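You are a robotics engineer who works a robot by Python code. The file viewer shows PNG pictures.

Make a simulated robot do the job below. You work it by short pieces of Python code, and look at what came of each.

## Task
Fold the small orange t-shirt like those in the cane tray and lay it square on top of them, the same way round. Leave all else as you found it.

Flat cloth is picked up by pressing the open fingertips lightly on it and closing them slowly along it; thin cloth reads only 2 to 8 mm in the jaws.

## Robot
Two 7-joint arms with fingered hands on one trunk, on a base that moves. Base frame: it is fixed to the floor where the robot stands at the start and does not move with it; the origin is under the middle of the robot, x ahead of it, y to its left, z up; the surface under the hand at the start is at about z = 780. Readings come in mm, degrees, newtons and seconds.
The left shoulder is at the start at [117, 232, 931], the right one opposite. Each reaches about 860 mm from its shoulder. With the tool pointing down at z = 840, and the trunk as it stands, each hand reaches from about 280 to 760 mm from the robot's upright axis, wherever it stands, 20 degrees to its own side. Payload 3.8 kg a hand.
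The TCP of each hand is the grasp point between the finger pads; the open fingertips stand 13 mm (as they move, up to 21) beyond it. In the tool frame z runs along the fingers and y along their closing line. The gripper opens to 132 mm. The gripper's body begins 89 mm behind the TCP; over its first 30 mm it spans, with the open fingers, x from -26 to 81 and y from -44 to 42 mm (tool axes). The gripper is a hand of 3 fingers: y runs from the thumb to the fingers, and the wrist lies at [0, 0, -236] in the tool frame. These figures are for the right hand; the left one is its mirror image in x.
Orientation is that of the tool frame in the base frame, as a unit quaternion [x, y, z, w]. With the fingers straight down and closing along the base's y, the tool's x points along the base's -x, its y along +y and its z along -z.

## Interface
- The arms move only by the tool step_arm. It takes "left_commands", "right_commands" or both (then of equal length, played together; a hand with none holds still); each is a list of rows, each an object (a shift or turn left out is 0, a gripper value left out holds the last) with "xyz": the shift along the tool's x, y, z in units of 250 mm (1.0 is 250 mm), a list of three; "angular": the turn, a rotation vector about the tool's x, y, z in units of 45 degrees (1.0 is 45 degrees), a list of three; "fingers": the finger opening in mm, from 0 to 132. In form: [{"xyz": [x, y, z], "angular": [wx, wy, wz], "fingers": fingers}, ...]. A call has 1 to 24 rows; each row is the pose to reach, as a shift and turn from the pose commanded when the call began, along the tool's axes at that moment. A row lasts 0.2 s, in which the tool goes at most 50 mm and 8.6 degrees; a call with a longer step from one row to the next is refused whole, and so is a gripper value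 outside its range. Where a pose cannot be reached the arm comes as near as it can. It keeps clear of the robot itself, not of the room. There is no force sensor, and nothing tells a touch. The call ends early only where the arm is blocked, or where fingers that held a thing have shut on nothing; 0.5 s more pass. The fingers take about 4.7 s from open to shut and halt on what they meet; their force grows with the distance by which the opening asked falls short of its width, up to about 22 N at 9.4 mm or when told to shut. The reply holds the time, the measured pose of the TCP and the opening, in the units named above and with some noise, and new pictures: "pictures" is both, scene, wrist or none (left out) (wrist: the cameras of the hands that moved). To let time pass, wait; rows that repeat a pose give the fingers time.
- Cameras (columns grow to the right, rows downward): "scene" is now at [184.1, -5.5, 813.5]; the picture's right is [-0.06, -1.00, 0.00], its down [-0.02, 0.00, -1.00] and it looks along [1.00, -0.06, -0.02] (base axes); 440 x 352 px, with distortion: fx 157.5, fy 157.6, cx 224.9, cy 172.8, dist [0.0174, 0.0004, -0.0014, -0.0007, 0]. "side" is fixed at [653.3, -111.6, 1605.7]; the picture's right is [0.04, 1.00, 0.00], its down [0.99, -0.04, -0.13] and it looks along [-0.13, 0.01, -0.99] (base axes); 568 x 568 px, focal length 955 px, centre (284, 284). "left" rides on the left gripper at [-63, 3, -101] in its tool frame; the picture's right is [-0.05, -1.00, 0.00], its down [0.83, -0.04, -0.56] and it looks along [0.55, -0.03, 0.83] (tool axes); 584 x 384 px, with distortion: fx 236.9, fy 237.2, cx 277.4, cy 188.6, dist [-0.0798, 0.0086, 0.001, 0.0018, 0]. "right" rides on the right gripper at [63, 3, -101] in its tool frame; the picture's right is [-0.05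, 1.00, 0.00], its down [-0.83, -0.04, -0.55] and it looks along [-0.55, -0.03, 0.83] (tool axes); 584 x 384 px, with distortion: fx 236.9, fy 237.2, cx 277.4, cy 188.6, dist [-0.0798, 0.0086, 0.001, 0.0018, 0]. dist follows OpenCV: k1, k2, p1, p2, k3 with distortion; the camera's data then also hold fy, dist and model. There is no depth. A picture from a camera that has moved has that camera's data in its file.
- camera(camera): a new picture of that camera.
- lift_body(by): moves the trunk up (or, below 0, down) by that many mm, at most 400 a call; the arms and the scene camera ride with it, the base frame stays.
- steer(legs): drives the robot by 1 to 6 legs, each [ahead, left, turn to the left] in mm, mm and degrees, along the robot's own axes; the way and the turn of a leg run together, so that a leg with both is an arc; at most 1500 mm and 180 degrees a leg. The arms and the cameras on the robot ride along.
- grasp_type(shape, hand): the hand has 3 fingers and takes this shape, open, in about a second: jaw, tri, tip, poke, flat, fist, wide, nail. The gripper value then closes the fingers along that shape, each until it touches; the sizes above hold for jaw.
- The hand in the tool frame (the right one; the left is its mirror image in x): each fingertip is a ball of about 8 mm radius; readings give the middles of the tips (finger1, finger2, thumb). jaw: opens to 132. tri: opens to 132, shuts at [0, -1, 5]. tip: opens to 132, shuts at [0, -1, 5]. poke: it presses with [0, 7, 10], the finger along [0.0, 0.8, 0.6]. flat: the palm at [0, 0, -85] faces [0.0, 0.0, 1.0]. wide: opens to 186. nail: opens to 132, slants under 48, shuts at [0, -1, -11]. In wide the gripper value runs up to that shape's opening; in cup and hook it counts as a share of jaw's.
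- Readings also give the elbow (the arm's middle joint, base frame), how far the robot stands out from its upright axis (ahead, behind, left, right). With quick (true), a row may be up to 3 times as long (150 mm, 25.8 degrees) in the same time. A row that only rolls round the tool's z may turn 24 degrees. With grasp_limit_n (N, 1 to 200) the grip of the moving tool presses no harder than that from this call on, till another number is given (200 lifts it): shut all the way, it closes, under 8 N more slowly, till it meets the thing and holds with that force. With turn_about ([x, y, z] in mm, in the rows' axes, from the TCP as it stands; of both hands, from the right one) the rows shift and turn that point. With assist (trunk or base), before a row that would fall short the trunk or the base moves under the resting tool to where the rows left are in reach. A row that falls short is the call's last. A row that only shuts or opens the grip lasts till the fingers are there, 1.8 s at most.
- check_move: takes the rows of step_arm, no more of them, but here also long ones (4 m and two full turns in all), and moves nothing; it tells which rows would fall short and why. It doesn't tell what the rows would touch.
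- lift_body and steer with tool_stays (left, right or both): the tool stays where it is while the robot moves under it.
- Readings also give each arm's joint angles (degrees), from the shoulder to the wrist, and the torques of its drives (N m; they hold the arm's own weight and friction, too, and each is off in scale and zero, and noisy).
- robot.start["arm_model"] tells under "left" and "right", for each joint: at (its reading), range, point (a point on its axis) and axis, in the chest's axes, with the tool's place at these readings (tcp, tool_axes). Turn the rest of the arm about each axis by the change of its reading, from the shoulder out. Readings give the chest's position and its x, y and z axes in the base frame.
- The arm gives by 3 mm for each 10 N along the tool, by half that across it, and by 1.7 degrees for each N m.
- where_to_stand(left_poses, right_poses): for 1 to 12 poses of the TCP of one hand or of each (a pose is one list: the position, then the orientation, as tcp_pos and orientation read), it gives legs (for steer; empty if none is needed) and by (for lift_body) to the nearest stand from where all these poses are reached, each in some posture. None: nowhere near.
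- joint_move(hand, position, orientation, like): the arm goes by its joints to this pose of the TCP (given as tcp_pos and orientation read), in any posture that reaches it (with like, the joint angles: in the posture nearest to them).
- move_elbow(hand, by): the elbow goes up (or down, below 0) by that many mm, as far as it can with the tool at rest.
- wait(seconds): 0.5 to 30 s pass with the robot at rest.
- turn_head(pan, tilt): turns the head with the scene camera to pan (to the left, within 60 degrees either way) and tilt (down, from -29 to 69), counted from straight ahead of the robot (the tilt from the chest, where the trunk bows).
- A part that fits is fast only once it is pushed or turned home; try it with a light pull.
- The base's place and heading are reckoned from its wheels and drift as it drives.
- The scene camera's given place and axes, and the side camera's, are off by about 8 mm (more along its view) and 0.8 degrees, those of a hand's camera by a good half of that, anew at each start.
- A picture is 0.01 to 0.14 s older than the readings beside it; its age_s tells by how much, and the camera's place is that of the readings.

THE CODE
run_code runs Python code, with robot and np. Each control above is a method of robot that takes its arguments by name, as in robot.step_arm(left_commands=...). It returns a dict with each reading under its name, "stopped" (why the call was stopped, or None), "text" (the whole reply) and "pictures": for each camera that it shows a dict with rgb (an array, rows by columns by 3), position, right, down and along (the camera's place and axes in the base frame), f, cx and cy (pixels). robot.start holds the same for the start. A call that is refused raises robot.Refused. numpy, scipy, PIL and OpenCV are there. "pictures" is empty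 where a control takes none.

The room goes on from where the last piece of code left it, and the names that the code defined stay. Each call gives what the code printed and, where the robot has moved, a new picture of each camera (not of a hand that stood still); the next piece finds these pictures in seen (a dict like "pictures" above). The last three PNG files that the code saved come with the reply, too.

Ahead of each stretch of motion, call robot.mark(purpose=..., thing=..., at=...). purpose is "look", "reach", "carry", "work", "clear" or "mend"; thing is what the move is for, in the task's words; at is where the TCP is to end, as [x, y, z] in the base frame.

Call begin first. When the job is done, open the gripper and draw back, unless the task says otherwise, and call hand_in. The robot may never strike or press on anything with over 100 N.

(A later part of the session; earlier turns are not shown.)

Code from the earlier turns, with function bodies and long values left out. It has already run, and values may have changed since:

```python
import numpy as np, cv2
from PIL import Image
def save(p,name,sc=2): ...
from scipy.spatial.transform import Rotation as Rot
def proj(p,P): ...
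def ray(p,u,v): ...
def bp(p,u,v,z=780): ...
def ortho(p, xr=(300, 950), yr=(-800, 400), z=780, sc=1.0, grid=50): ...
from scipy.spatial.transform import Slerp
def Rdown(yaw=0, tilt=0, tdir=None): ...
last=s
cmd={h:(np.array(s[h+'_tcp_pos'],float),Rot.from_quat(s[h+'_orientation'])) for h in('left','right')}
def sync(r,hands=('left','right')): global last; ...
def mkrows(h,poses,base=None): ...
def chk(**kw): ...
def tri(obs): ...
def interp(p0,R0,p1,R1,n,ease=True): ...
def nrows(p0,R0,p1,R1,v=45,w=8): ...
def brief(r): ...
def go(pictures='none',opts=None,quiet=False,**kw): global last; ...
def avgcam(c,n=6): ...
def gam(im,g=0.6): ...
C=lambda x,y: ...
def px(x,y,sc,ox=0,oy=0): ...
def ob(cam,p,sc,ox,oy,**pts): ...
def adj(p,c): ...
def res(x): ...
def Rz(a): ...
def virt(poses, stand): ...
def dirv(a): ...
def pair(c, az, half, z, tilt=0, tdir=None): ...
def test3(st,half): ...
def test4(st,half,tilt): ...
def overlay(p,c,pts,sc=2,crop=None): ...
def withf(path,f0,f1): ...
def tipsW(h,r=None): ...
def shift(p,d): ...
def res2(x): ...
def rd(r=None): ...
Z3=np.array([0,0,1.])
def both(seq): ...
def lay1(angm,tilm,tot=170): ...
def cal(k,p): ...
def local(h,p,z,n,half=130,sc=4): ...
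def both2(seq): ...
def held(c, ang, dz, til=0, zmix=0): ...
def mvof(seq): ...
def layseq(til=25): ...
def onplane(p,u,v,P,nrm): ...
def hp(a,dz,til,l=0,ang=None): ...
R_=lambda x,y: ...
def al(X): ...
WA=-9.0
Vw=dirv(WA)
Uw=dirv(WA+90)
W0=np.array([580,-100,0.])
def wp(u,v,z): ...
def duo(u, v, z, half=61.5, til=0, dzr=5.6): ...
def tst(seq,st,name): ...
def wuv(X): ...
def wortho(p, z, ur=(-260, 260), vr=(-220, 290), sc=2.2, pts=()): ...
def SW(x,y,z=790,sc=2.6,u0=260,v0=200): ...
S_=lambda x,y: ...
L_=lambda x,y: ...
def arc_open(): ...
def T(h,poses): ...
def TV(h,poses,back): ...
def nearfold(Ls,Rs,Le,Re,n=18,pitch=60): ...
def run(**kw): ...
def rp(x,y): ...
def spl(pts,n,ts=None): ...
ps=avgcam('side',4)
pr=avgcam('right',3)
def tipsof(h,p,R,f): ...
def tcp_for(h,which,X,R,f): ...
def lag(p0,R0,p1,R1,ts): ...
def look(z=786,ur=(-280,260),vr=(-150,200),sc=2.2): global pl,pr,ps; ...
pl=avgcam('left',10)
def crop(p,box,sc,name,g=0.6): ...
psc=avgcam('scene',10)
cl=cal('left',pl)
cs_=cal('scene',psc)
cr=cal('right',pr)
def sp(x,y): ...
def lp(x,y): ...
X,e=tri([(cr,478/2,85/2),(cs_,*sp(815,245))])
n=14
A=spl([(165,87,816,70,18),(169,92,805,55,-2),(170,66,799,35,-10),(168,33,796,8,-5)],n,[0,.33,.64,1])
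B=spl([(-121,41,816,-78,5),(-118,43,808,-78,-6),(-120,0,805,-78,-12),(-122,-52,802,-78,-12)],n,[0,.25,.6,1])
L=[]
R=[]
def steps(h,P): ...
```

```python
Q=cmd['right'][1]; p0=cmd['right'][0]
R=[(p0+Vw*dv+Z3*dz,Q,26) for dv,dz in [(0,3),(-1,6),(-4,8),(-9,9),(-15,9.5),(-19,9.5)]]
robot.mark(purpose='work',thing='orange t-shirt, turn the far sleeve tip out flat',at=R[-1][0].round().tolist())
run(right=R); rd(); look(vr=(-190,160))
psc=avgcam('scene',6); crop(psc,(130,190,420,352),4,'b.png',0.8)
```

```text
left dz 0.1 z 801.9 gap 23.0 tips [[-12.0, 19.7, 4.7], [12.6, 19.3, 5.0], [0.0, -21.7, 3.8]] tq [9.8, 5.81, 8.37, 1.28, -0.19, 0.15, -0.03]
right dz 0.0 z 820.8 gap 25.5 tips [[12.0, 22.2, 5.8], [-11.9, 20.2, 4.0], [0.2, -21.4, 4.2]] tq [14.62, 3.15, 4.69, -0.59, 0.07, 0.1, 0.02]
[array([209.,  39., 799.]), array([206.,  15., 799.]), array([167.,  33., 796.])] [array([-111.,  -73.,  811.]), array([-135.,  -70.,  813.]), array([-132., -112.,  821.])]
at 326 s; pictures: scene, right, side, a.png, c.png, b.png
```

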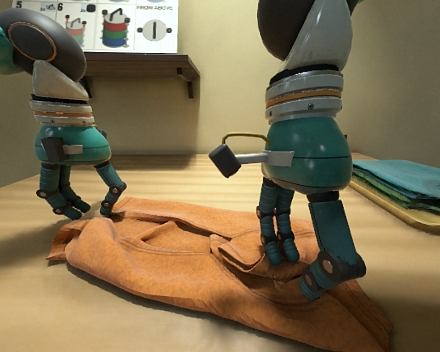

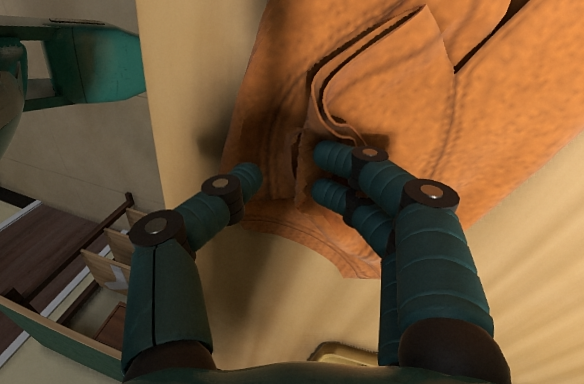

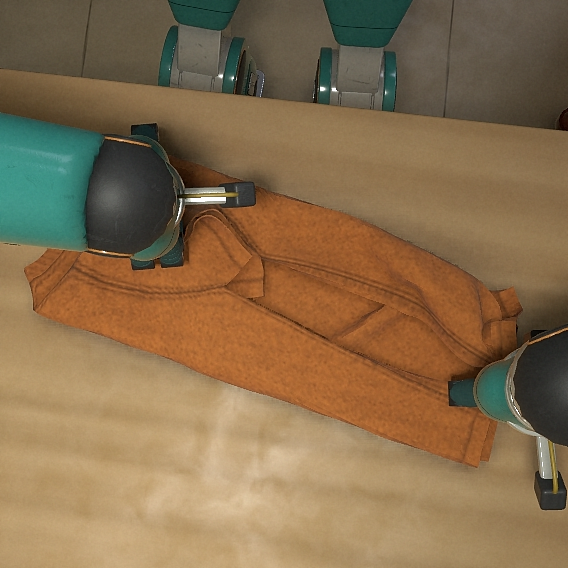

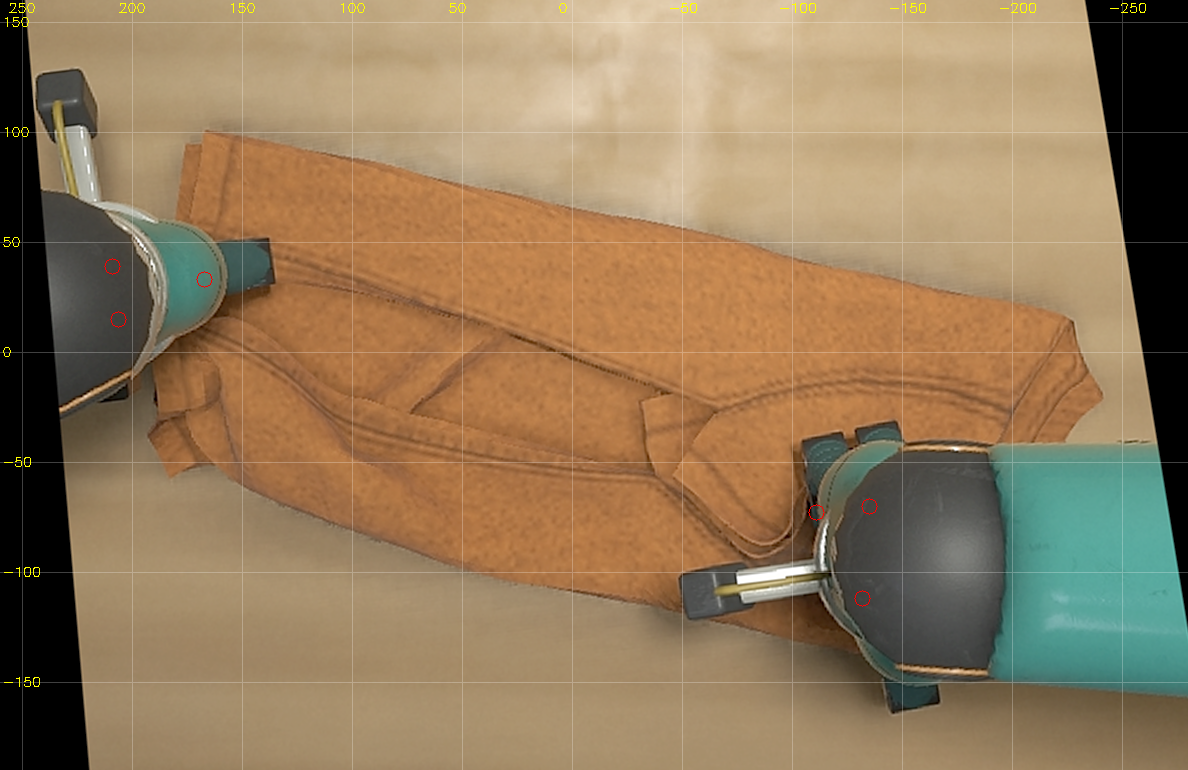

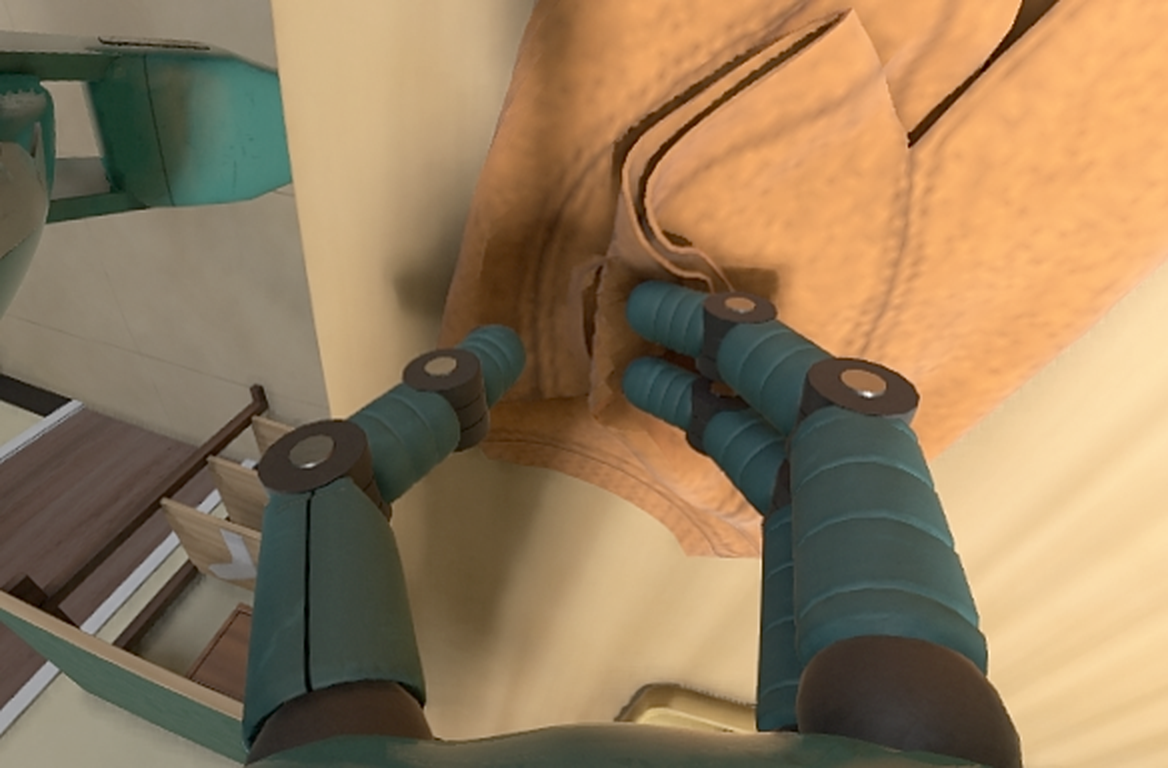

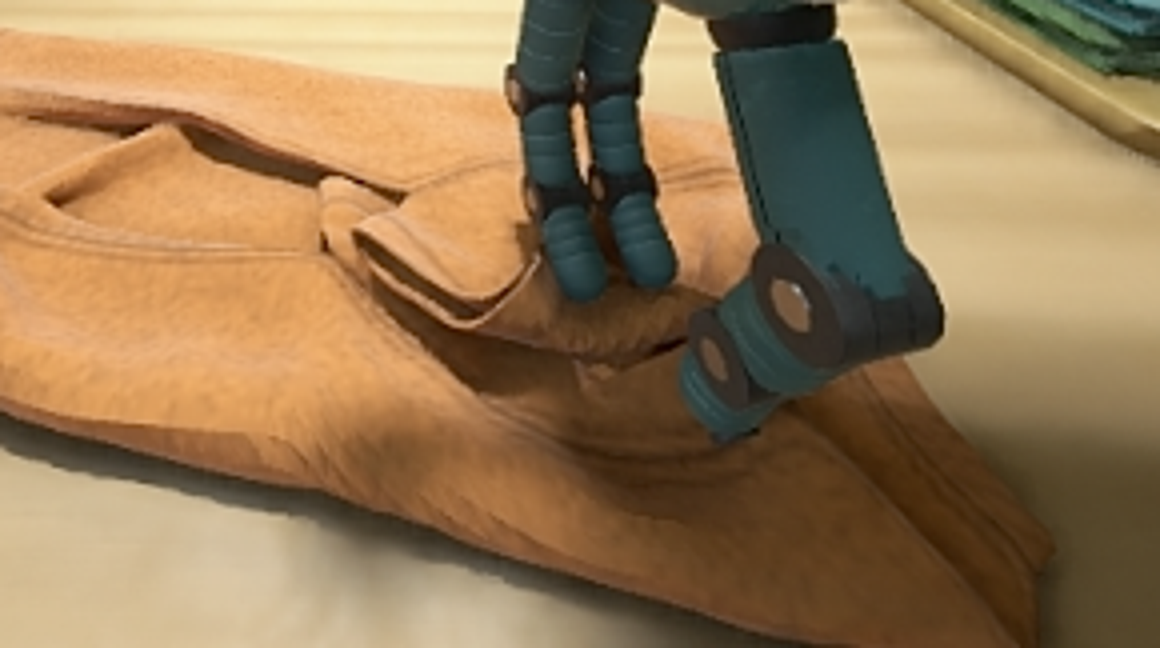

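```python
Q=cmd['right'][1]; p0=cmd['right'][0]
R=[(p0+Vw*dv+Uw*du+Z3*dz,Q,26) for du,dv,dz in [(0,-4,0),(0,-11,-0.5),(0.5,-19,-1),(1,-27,-1.5),(1.5,-35,-2),(2,-41,-2),(2,-45,-1)]]
robot.mark(purpose='work',thing='orange t-shirt, turn the far sleeve tip out flat',at=R[-1][0].round().tolist())
run(right=R); rd(); look(vr=(-190,160))
psc=avgcam('scene',6); crop(psc,(130,190,420,352),4,'b.png',0.8)
```

```text
left dz 0.6 z 802.4 gap 23.0 tips [[-12.0, 19.7, 4.7], [12.6, 19.3, 5.0], [0.0, -21.7, 3.8]] tq [9.49, 6.27, 8.56, 1.14, -0.15, 0.12, 0.0]
right dz 0.0 z 819.8 gap 25.5 tips [[12.4, 21.2, 6.2], [-11.9, 20.2, 4.0], [0.2, -21.4, 4.2]] tq [13.8, 3.5, 4.35, -0.24, 0.1, 0.03, 0.01]
[array([209.,  39., 799.]), array([206.,  15., 799.]), array([167.,  33., 797.])] [array([-109., -119.,  809.]), array([-133., -115.,  812.]), array([-129., -157.,  820.])]
at 328 s; pictures: scene, right, side, a.png, c.png, b.png
```

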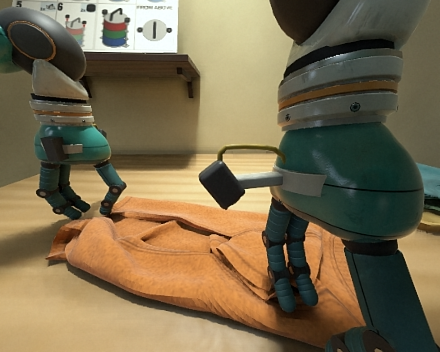

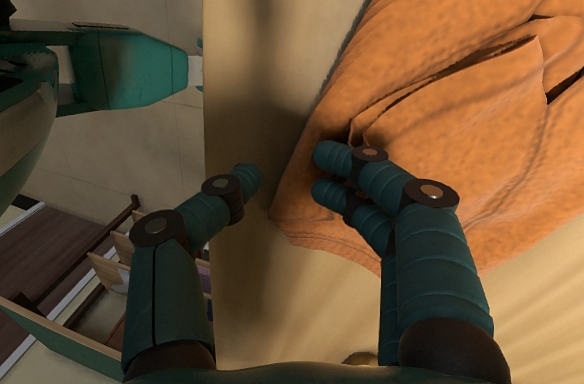

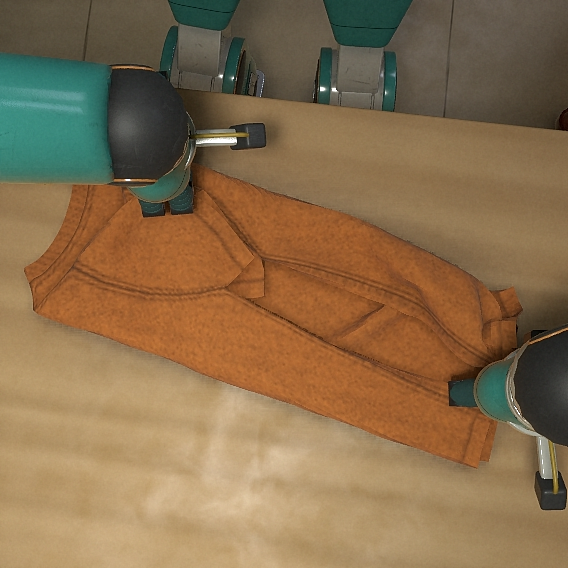

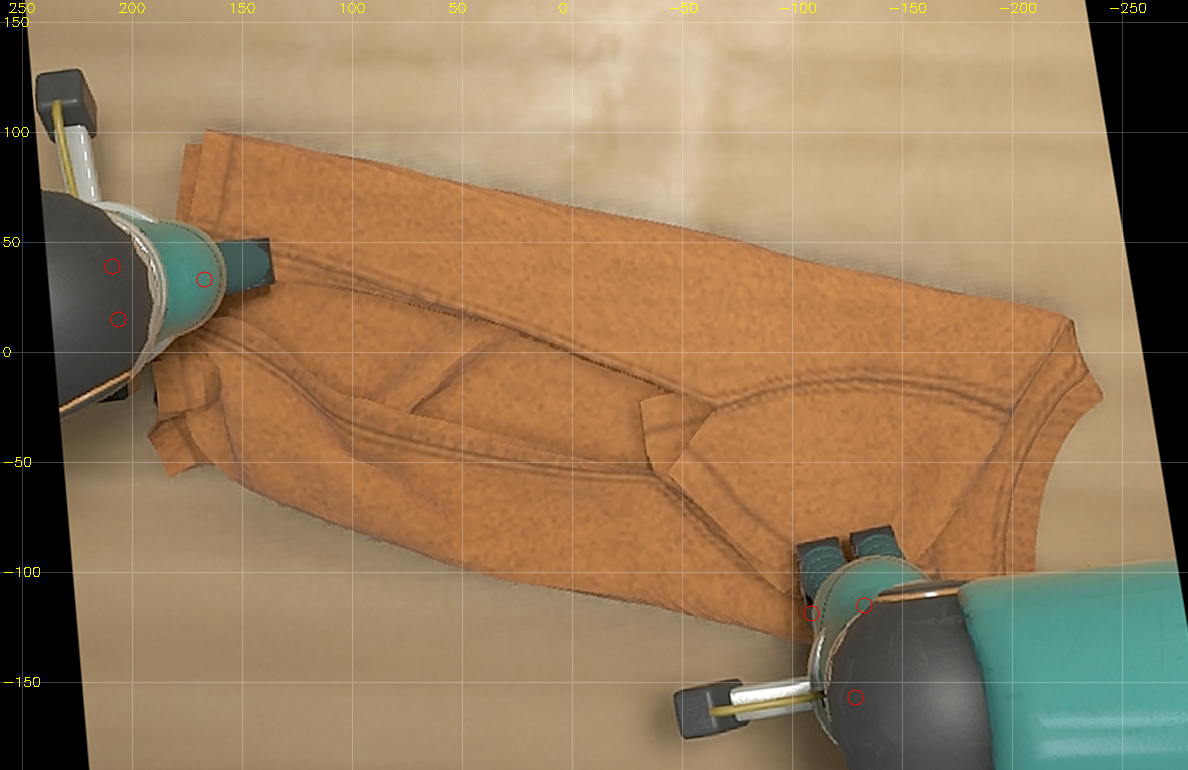

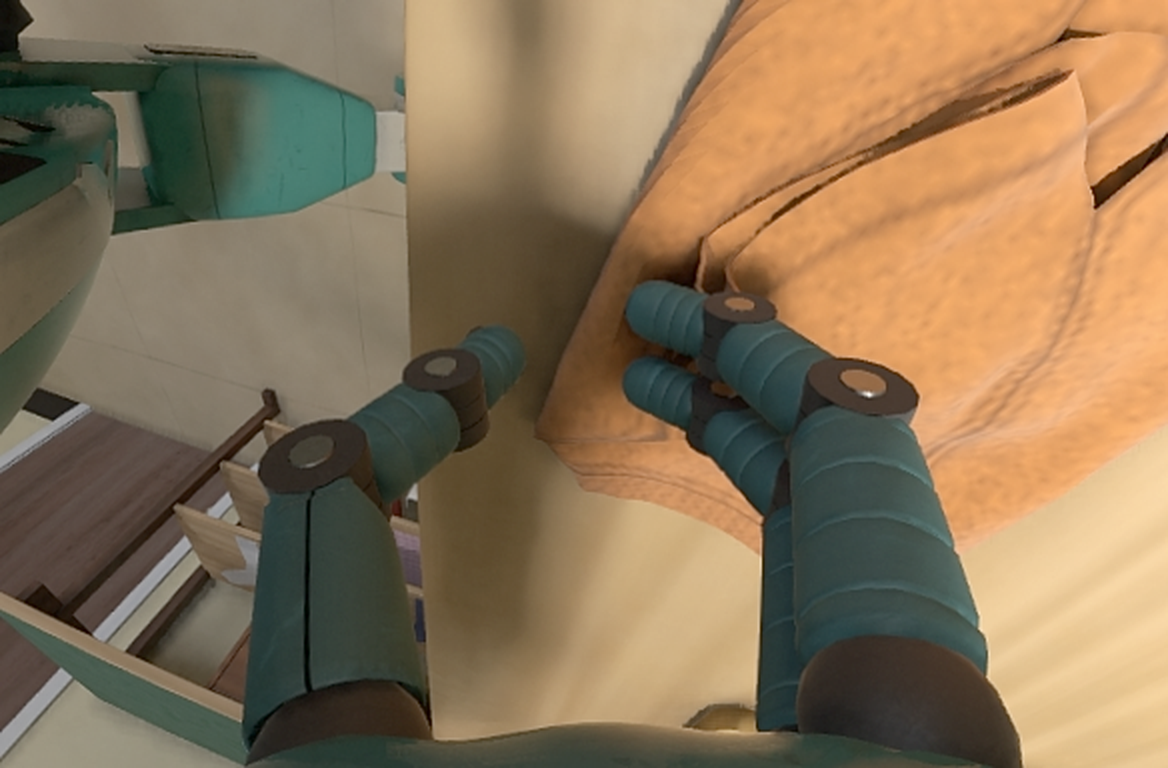

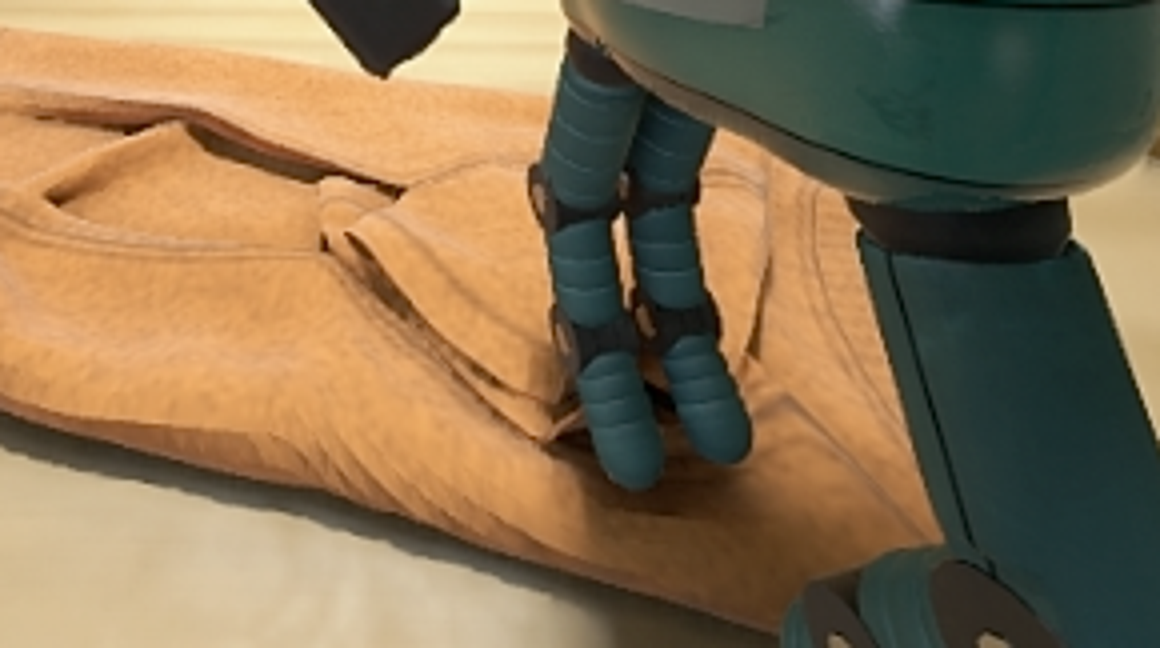

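```python
W0_old,WA_old=W0.copy(),WA
WA=-20.8
Vw=np.array([np.cos(np.radians(WA)),np.sin(np.radians(WA)),0]); Uw=np.array([-Vw[1],Vw[0],0])
W0=W0_old-21*Vw
print(W0, wuv(cmd['left'][0]), wuv(cmd['right'][0]))
Image.fromarray(wortho(cal('side',ps),788,ur=(-270,250),vr=(-140,140),sc=2.4)).save('a.png')
Q0=Rdown(WA); Q1=Rdown(WA,20,WA+90); Qm=Rdown(WA,-10,WA+90)
print(T('right',[(wp(0,-70,850),Rdown(WA-30)),(wp(140,-50,830),Q0),(wp(140,-50,796),Q0),(wp(-20,-50,920),Q0),(wp(-160,-50,822),Q1),(wp(-225,-50,815),Qm),(wp(-175,-58,800),Q0)]))
print(T('left',[(wp(145,64,830),Q0),(wp(145,64,791),Q0),(wp(-20,64,920),Q0),(wp(-160,64,822),Q1),(wp(-225,64,815),Qm),(wp(-175,60,795),Q0)]))
print(last['left_joint angles'],last['right_joint angles'], robot.start['arm_model']['left']['range'],robot.start['arm_model']['right']['range'])
```

```text
[560.3686608  -92.54275379   0.        ] [191.  12. 802.] [-149.  -86.  820.]
right hand would fall short: row 3 (row 3: the arm would meet the other arm; short by 27.0 mm and 0.0 degrees; another posture of the arm reaches the last pose; with assist the robot looks for a place from which the rows are in reach)
left hand would fall short: row 4, 5 (row 4: the arm would meet the other arm; short by 20.0 mm and 2.0 degrees; another posture of the arm reaches the last pose; with assist the robot looks for a place from which the rows are in reach)
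[79.1, 69.0, -63.1, 113.1, -101.3, 88.7, -20.0] [131.4, 41.7, -116.5, 128.3, 104.9, -49.4, 85.4] [[-66.0, 170.0], [-23.0, 147.0], [-147.0, 147.0], [2.0, 144.0], [-164.0, 164.0], [-115.0, 115.0], [-172.0, 172.0]] [[-66.0, 170.0], [-23.0, 147.0], [-147.0, 147.0], [2.0, 144.0], [-164.0, 164.0], [-115.0, 115.0], [-172.0, 172.0]]
at 328 s; pictures: scene, side, a.png
```

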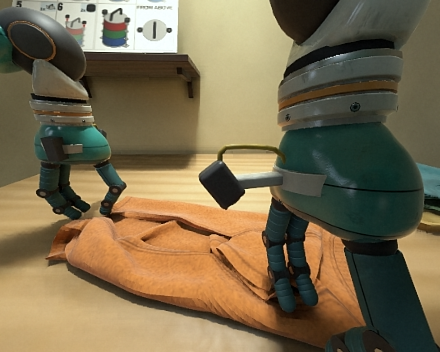

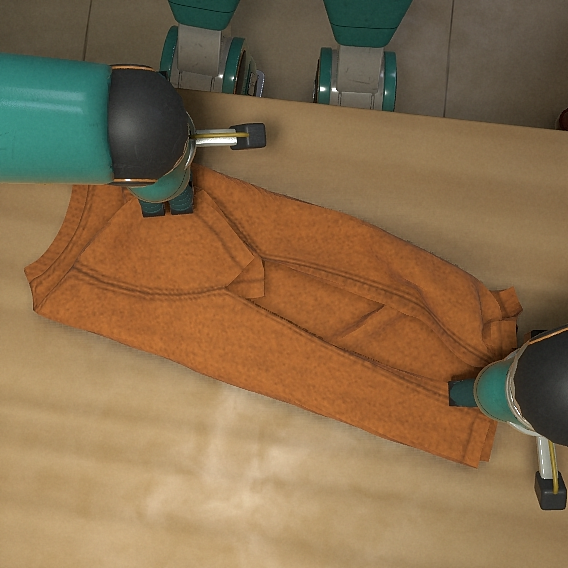

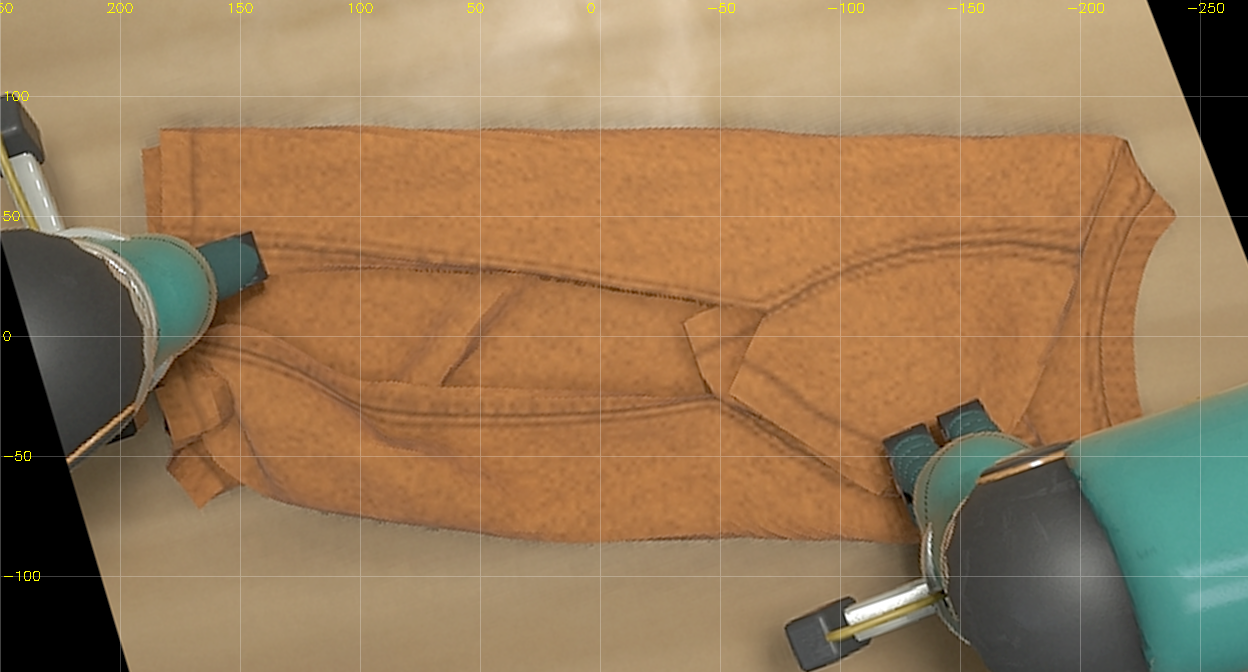

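```python
def T2(pairs,stand=None):
    Ls=[];Rs=[];(pl0,Rl0),(pr0,Rr0)=cmd['left'],cmd['right']
    for (a,A),(b,B) in pairs:
        ang=max(np.degrees((Rl0.inv()*A).magnitude()),np.degrees((Rr0.inv()*B).magnitude())); k=max(1,int(np.ceil(ang/50)))
        Ls+=interp(pl0,Rl0,a,A,k,ease=False); Rs+=interp(pr0,Rr0,b,B,k,ease=False); pl0,Rl0,pr0,Rr0=a,A,b,B
    return len(Ls),[l for l in chk(left=Ls,right=Rs).split('\n') if 'fingertips' not in l]
def du(u,z,til=0,vl=66,vr=-48,dur=-10,dz=5.6):
    Q=Rdown(WA,til,WA+90); return ((wp(u,vl,z),Q),(wp(u+dur,vr,z+dz),Q))
first=((wp(150,66,830),Q0),(wp(0,-70,850),Rdown(WA-30)))
seq=[first,du(144,825),du(144,791),du(60,870),du(-20,920),du(-100,890,10,dur=5),du(-160,820,20,dur=10),du(-200,815,-5,dur=10),du(-230,815,-10,dur=10),du(-175,795,0,62,-58,5),du(-100,900,0,62,-58,5),du(-20,980,0,62,-58,5)]
print(T2(seq))
```

```text
(12, ['every row is in reach'])
at 328 s; pictures: scene, side
```

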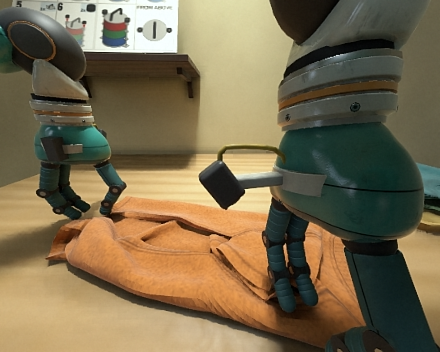

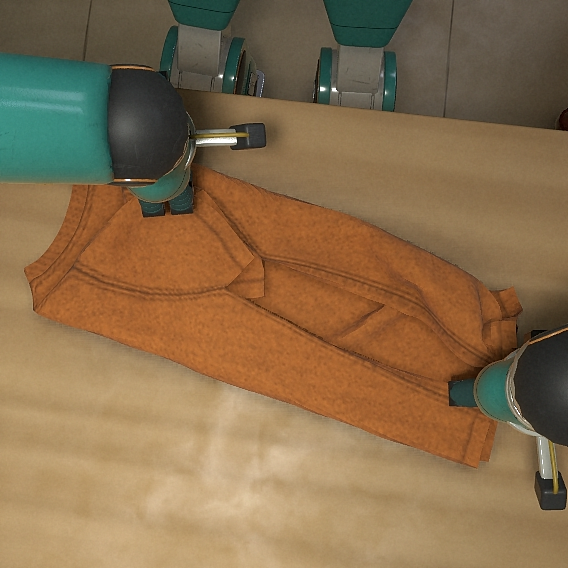

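```python
robot.mark(purpose='reach',thing='orange t-shirt, both hem corners',at=wp(134,-48,797).round().tolist())
pr0,Rr0=cmd['right']; pl0,Rl0=cmd['left']
n=7
Rm=Rdown(WA-35)
PR=spl([pr0,wp(-125,-92,842),wp(-70,-85,858)],n,[0,.45,1]); sl=Slerp([0,1],Rot.concatenate([Rr0,Rm]))
PL=spl([pl0,wp(180,25,820),wp(146,66,822)],n,[0,.45,1]); sl2=Slerp([0,1],Rot.concatenate([Rl0,Q0]))
R=[(PR[i],sl((i+1)/n),26+(i+1)*1.5) for i in range(n)]; L=[(PL[i],sl2((i+1)/n),24+(i+1)*16/n) for i in range(n)]
run(left=L,right=R); look(788,(-270,250),(-140,140),2.4)
psc=avgcam('scene',6); crop(psc,(30,170,420,352),3,'c.png',0.8)
```

```text
[array([173.,  77., 817.]), array([174.,  54., 818.]), array([117.,  67., 818.])] [array([-42., -81., 851.]), array([-55., -61., 851.]), array([ -93., -101.,  853.])]
at 330 s; pictures: scene, right, left, side, a.png, b.png, c.png
```

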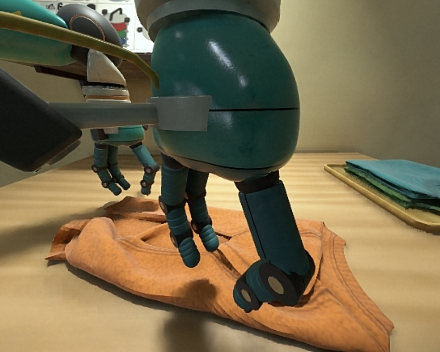

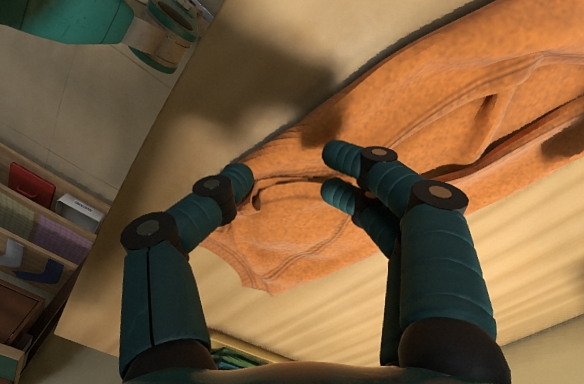

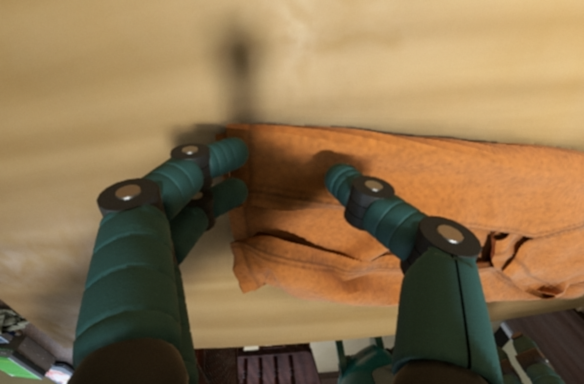

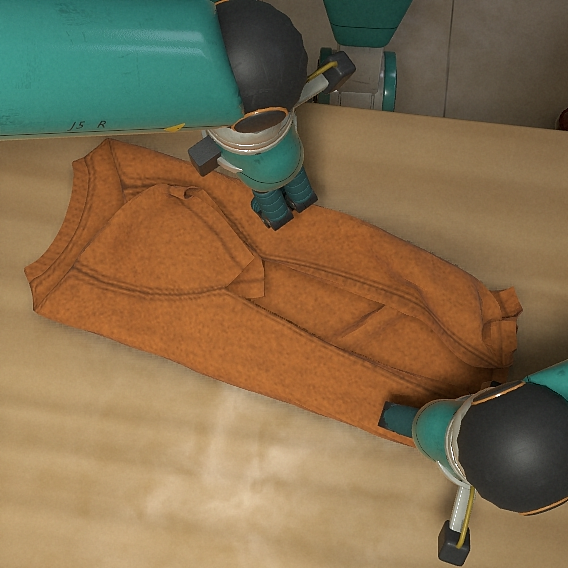

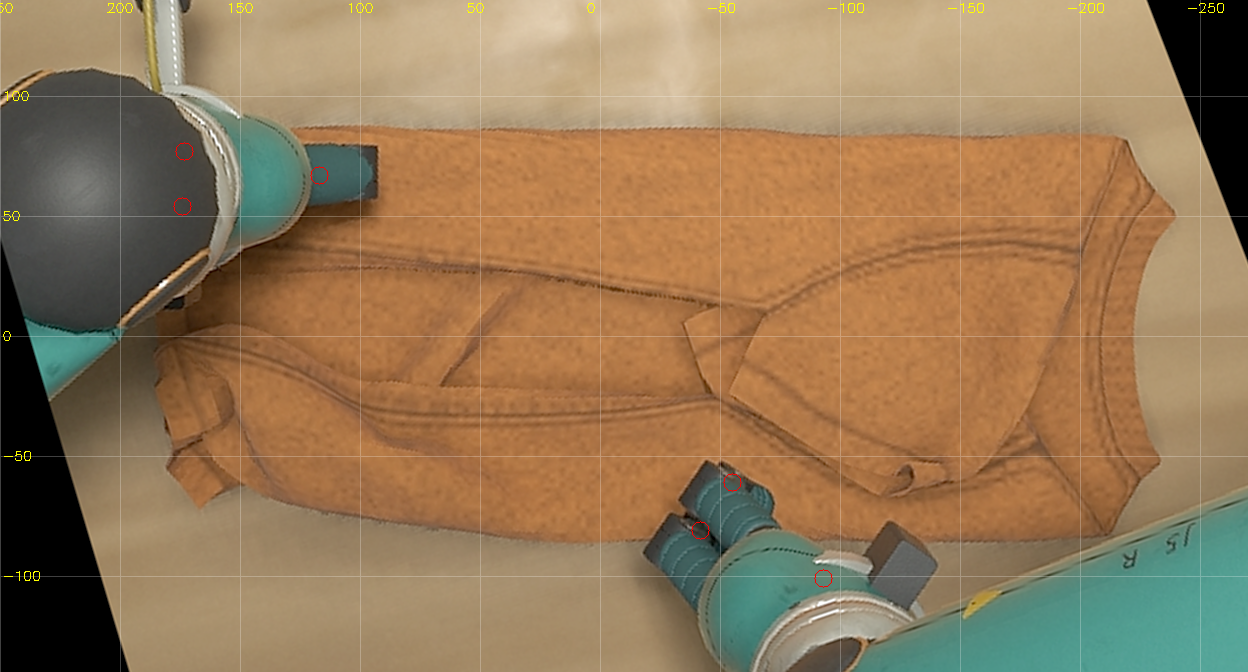

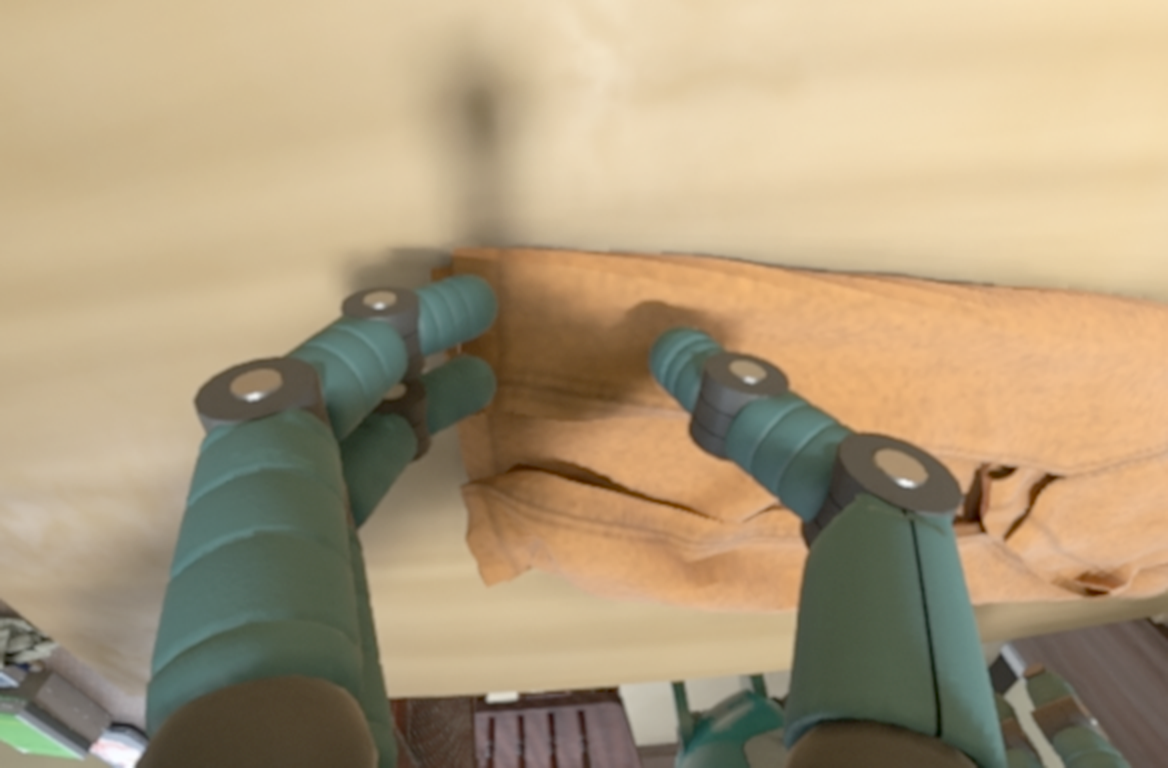

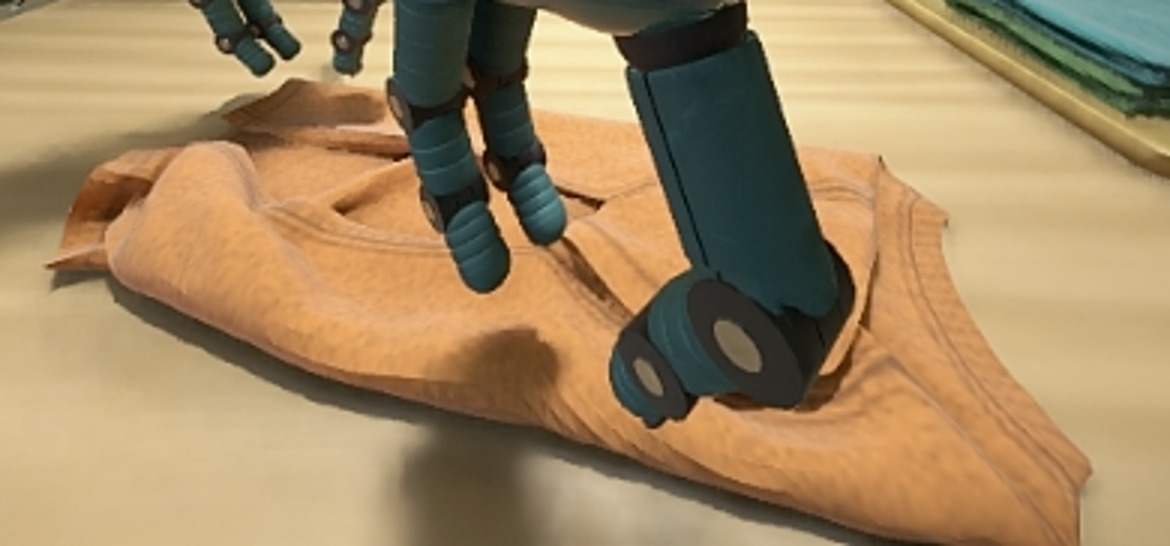

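```python
pr0,Rr0=cmd['right']
n=8
PR=spl([pr0,wp(40,-66,856),wp(132,-47,835)],n,[0,.5,1]); sl=Slerp([0,1],Rot.concatenate([Rr0,Q0]))
R=[(PR[i],sl(min(1,(i+1)/(n-1))),37+(i+1)*7/n) for i in range(n)]
run(right=R); rd()
pr=avgcam('right',5); pl=avgcam('left',4)
Image.fromarray(wortho(cal('right',pr),790,ur=(60,230),vr=(-110,60),sc=4.5,pts=list(tipsW('right')))).save('a.png')
Image.fromarray(wortho(cal('left',pl),786,ur=(60,230),vr=(-40,130),sc=4.5,pts=list(tipsW('left')))).save('b.png')
save(gam(pr['rgb'],0.6),'c.png')
print([wuv(t) for t in tipsW('left')],[wuv(t) for t in tipsW('right')])
```

```text
left dz 0.4 z 822.4 gap 38.1 tips [[-11.5, 27.2, 5.2], [12.2, 27.9, 4.7], [-0.8, -28.7, 4.5]] tq [11.13, 5.51, 8.5, 1.43, -0.13, 0.11, -0.02]
right dz -0.3 z 834.7 gap 41.7 tips [[11.9, 29.7, 5.6], [-12.6, 28.7, 6.4], [0.7, -31.2, 3.9]] tq [15.47, 6.24, 4.97, -1.86, 0.01, 0.14, 0.01]
[array([173.,  77., 817.]), array([174.,  54., 818.]), array([117.,  67., 818.])] [array([161., -61., 829.]), array([160., -36., 828.]), array([100., -49., 831.])]
at 332 s; pictures: scene, right, side, a.png, b.png, c.png
```

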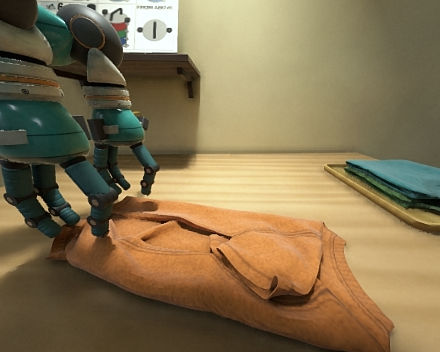

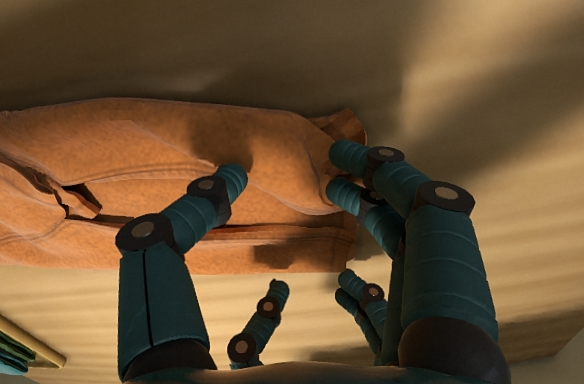

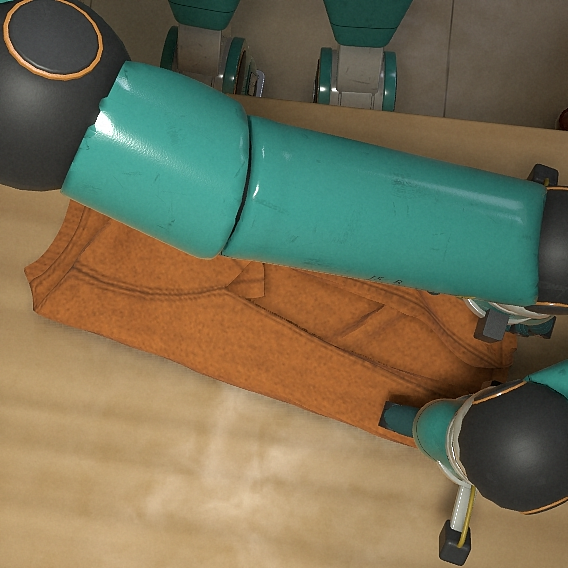

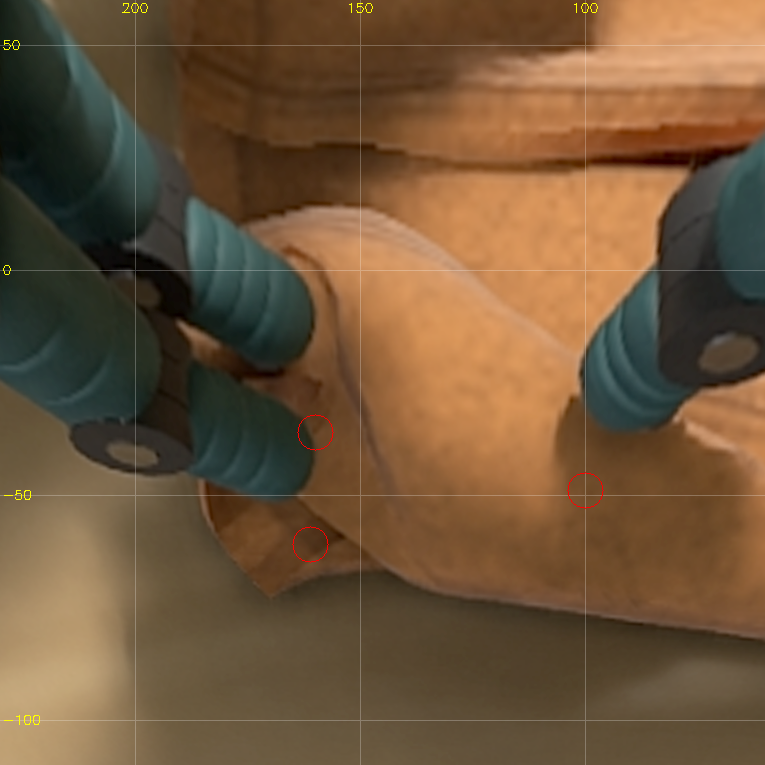

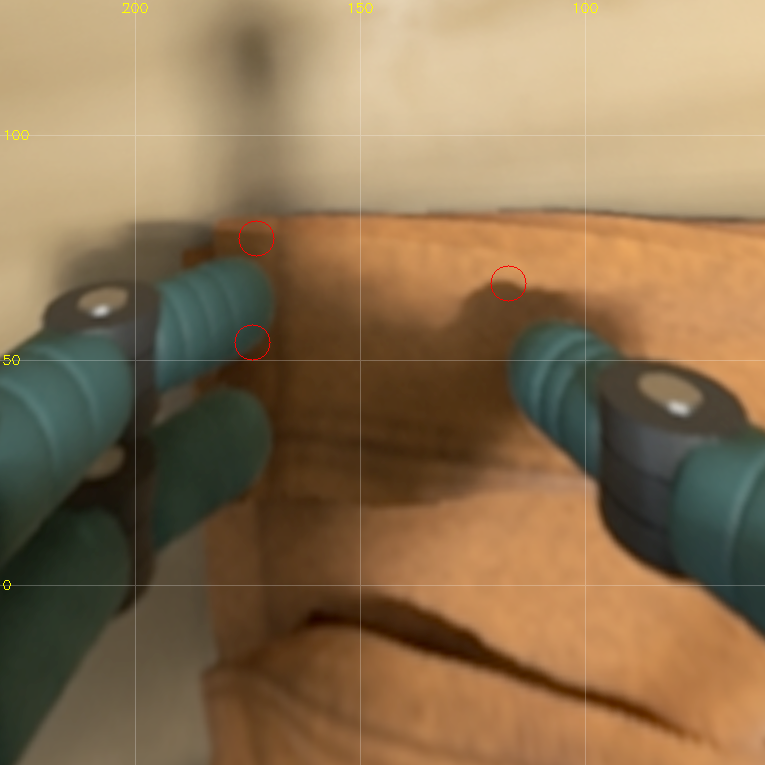

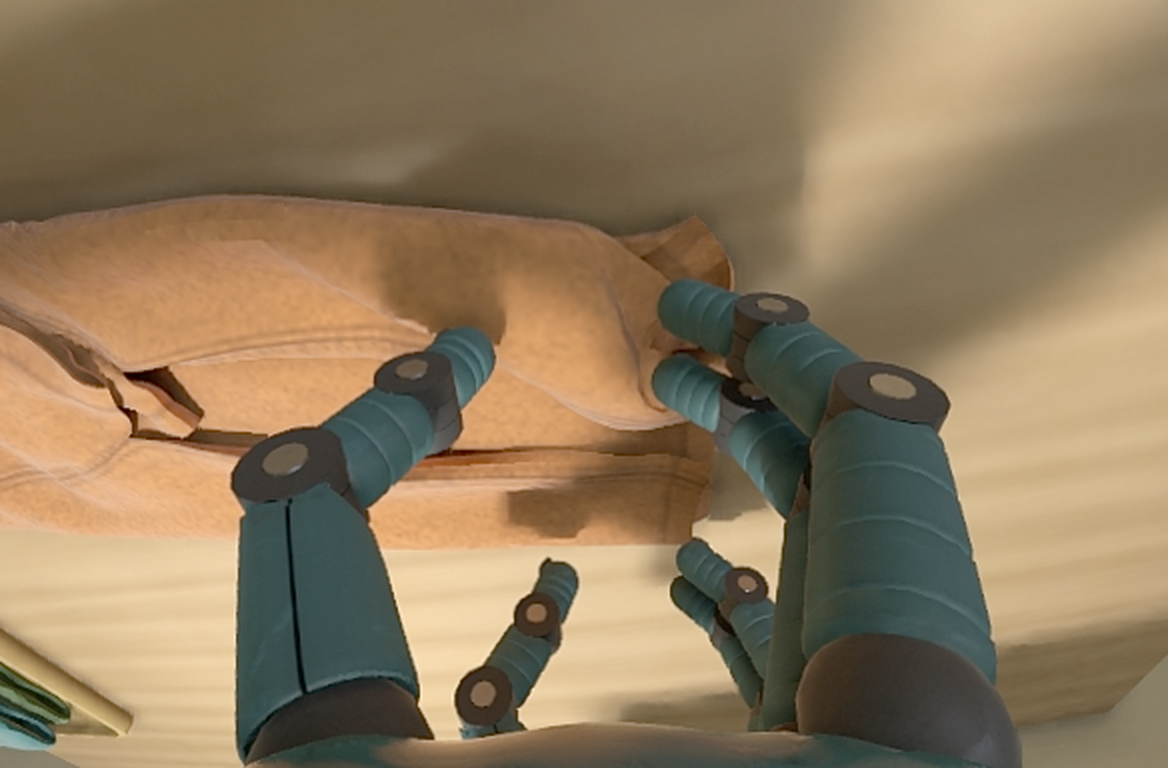

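```python
robot.mark(purpose='reach',thing='orange t-shirt, both hem corners',at=wp(120,-47,797).round().tolist())
pL=wp(145,64,791); pR=wp(133,-47,796.8)
L=withf(interp(*cmd['left'],pL,Q0,5),40,40); R=withf(interp(*cmd['right'],pR,Q0,5),44,44)
n=10
for i in range(1,n+1):
    fl=40*(1-i/n); fr=44*(1-i/n)
    L.append((pL-Uw*0.9*(40-max(fl,8))/2,Q0,fl)); R.append((pR-Uw*0.9*(44-max(fr,10))/2,Q0,fr))
L+= [L[-1]]*2; R+=[R[-1]]*2
run(left=L,right=R); rd()
print(wuv(cmd['left'][0]),wuv(cmd['right'][0]))
look(788,(-270,250),(-140,140),2.4)
```

```text
left dz 1.9 z 792.9 gap 9.8 tips [[-11.9, 8.2, 3.9], [11.6, 10.0, 3.1], [-0.5, -8.2, 0.8]] tq [9.9, 4.5, 7.17, 1.32, -0.15, -0.24, -0.01]
right dz 2.1 z 798.9 gap 11.8 tips [[12.8, 11.6, 4.1], [-12.4, 12.2, 3.4], [0.5, -7.8, 0.9]] tq [13.76, 5.07, 4.07, -1.41, 0.08, -0.15, -0.01]
[131.  64. 791.] [118. -47. 797.]
[array([139.,  76., 789.]), array([141.,  52., 790.]), array([123.,  65., 792.])] [array([129., -61., 795.]), array([130., -36., 795.]), array([110., -49., 798.])]
at 337 s; pictures: scene, right, left, side, a.png, b.png, c.png
```

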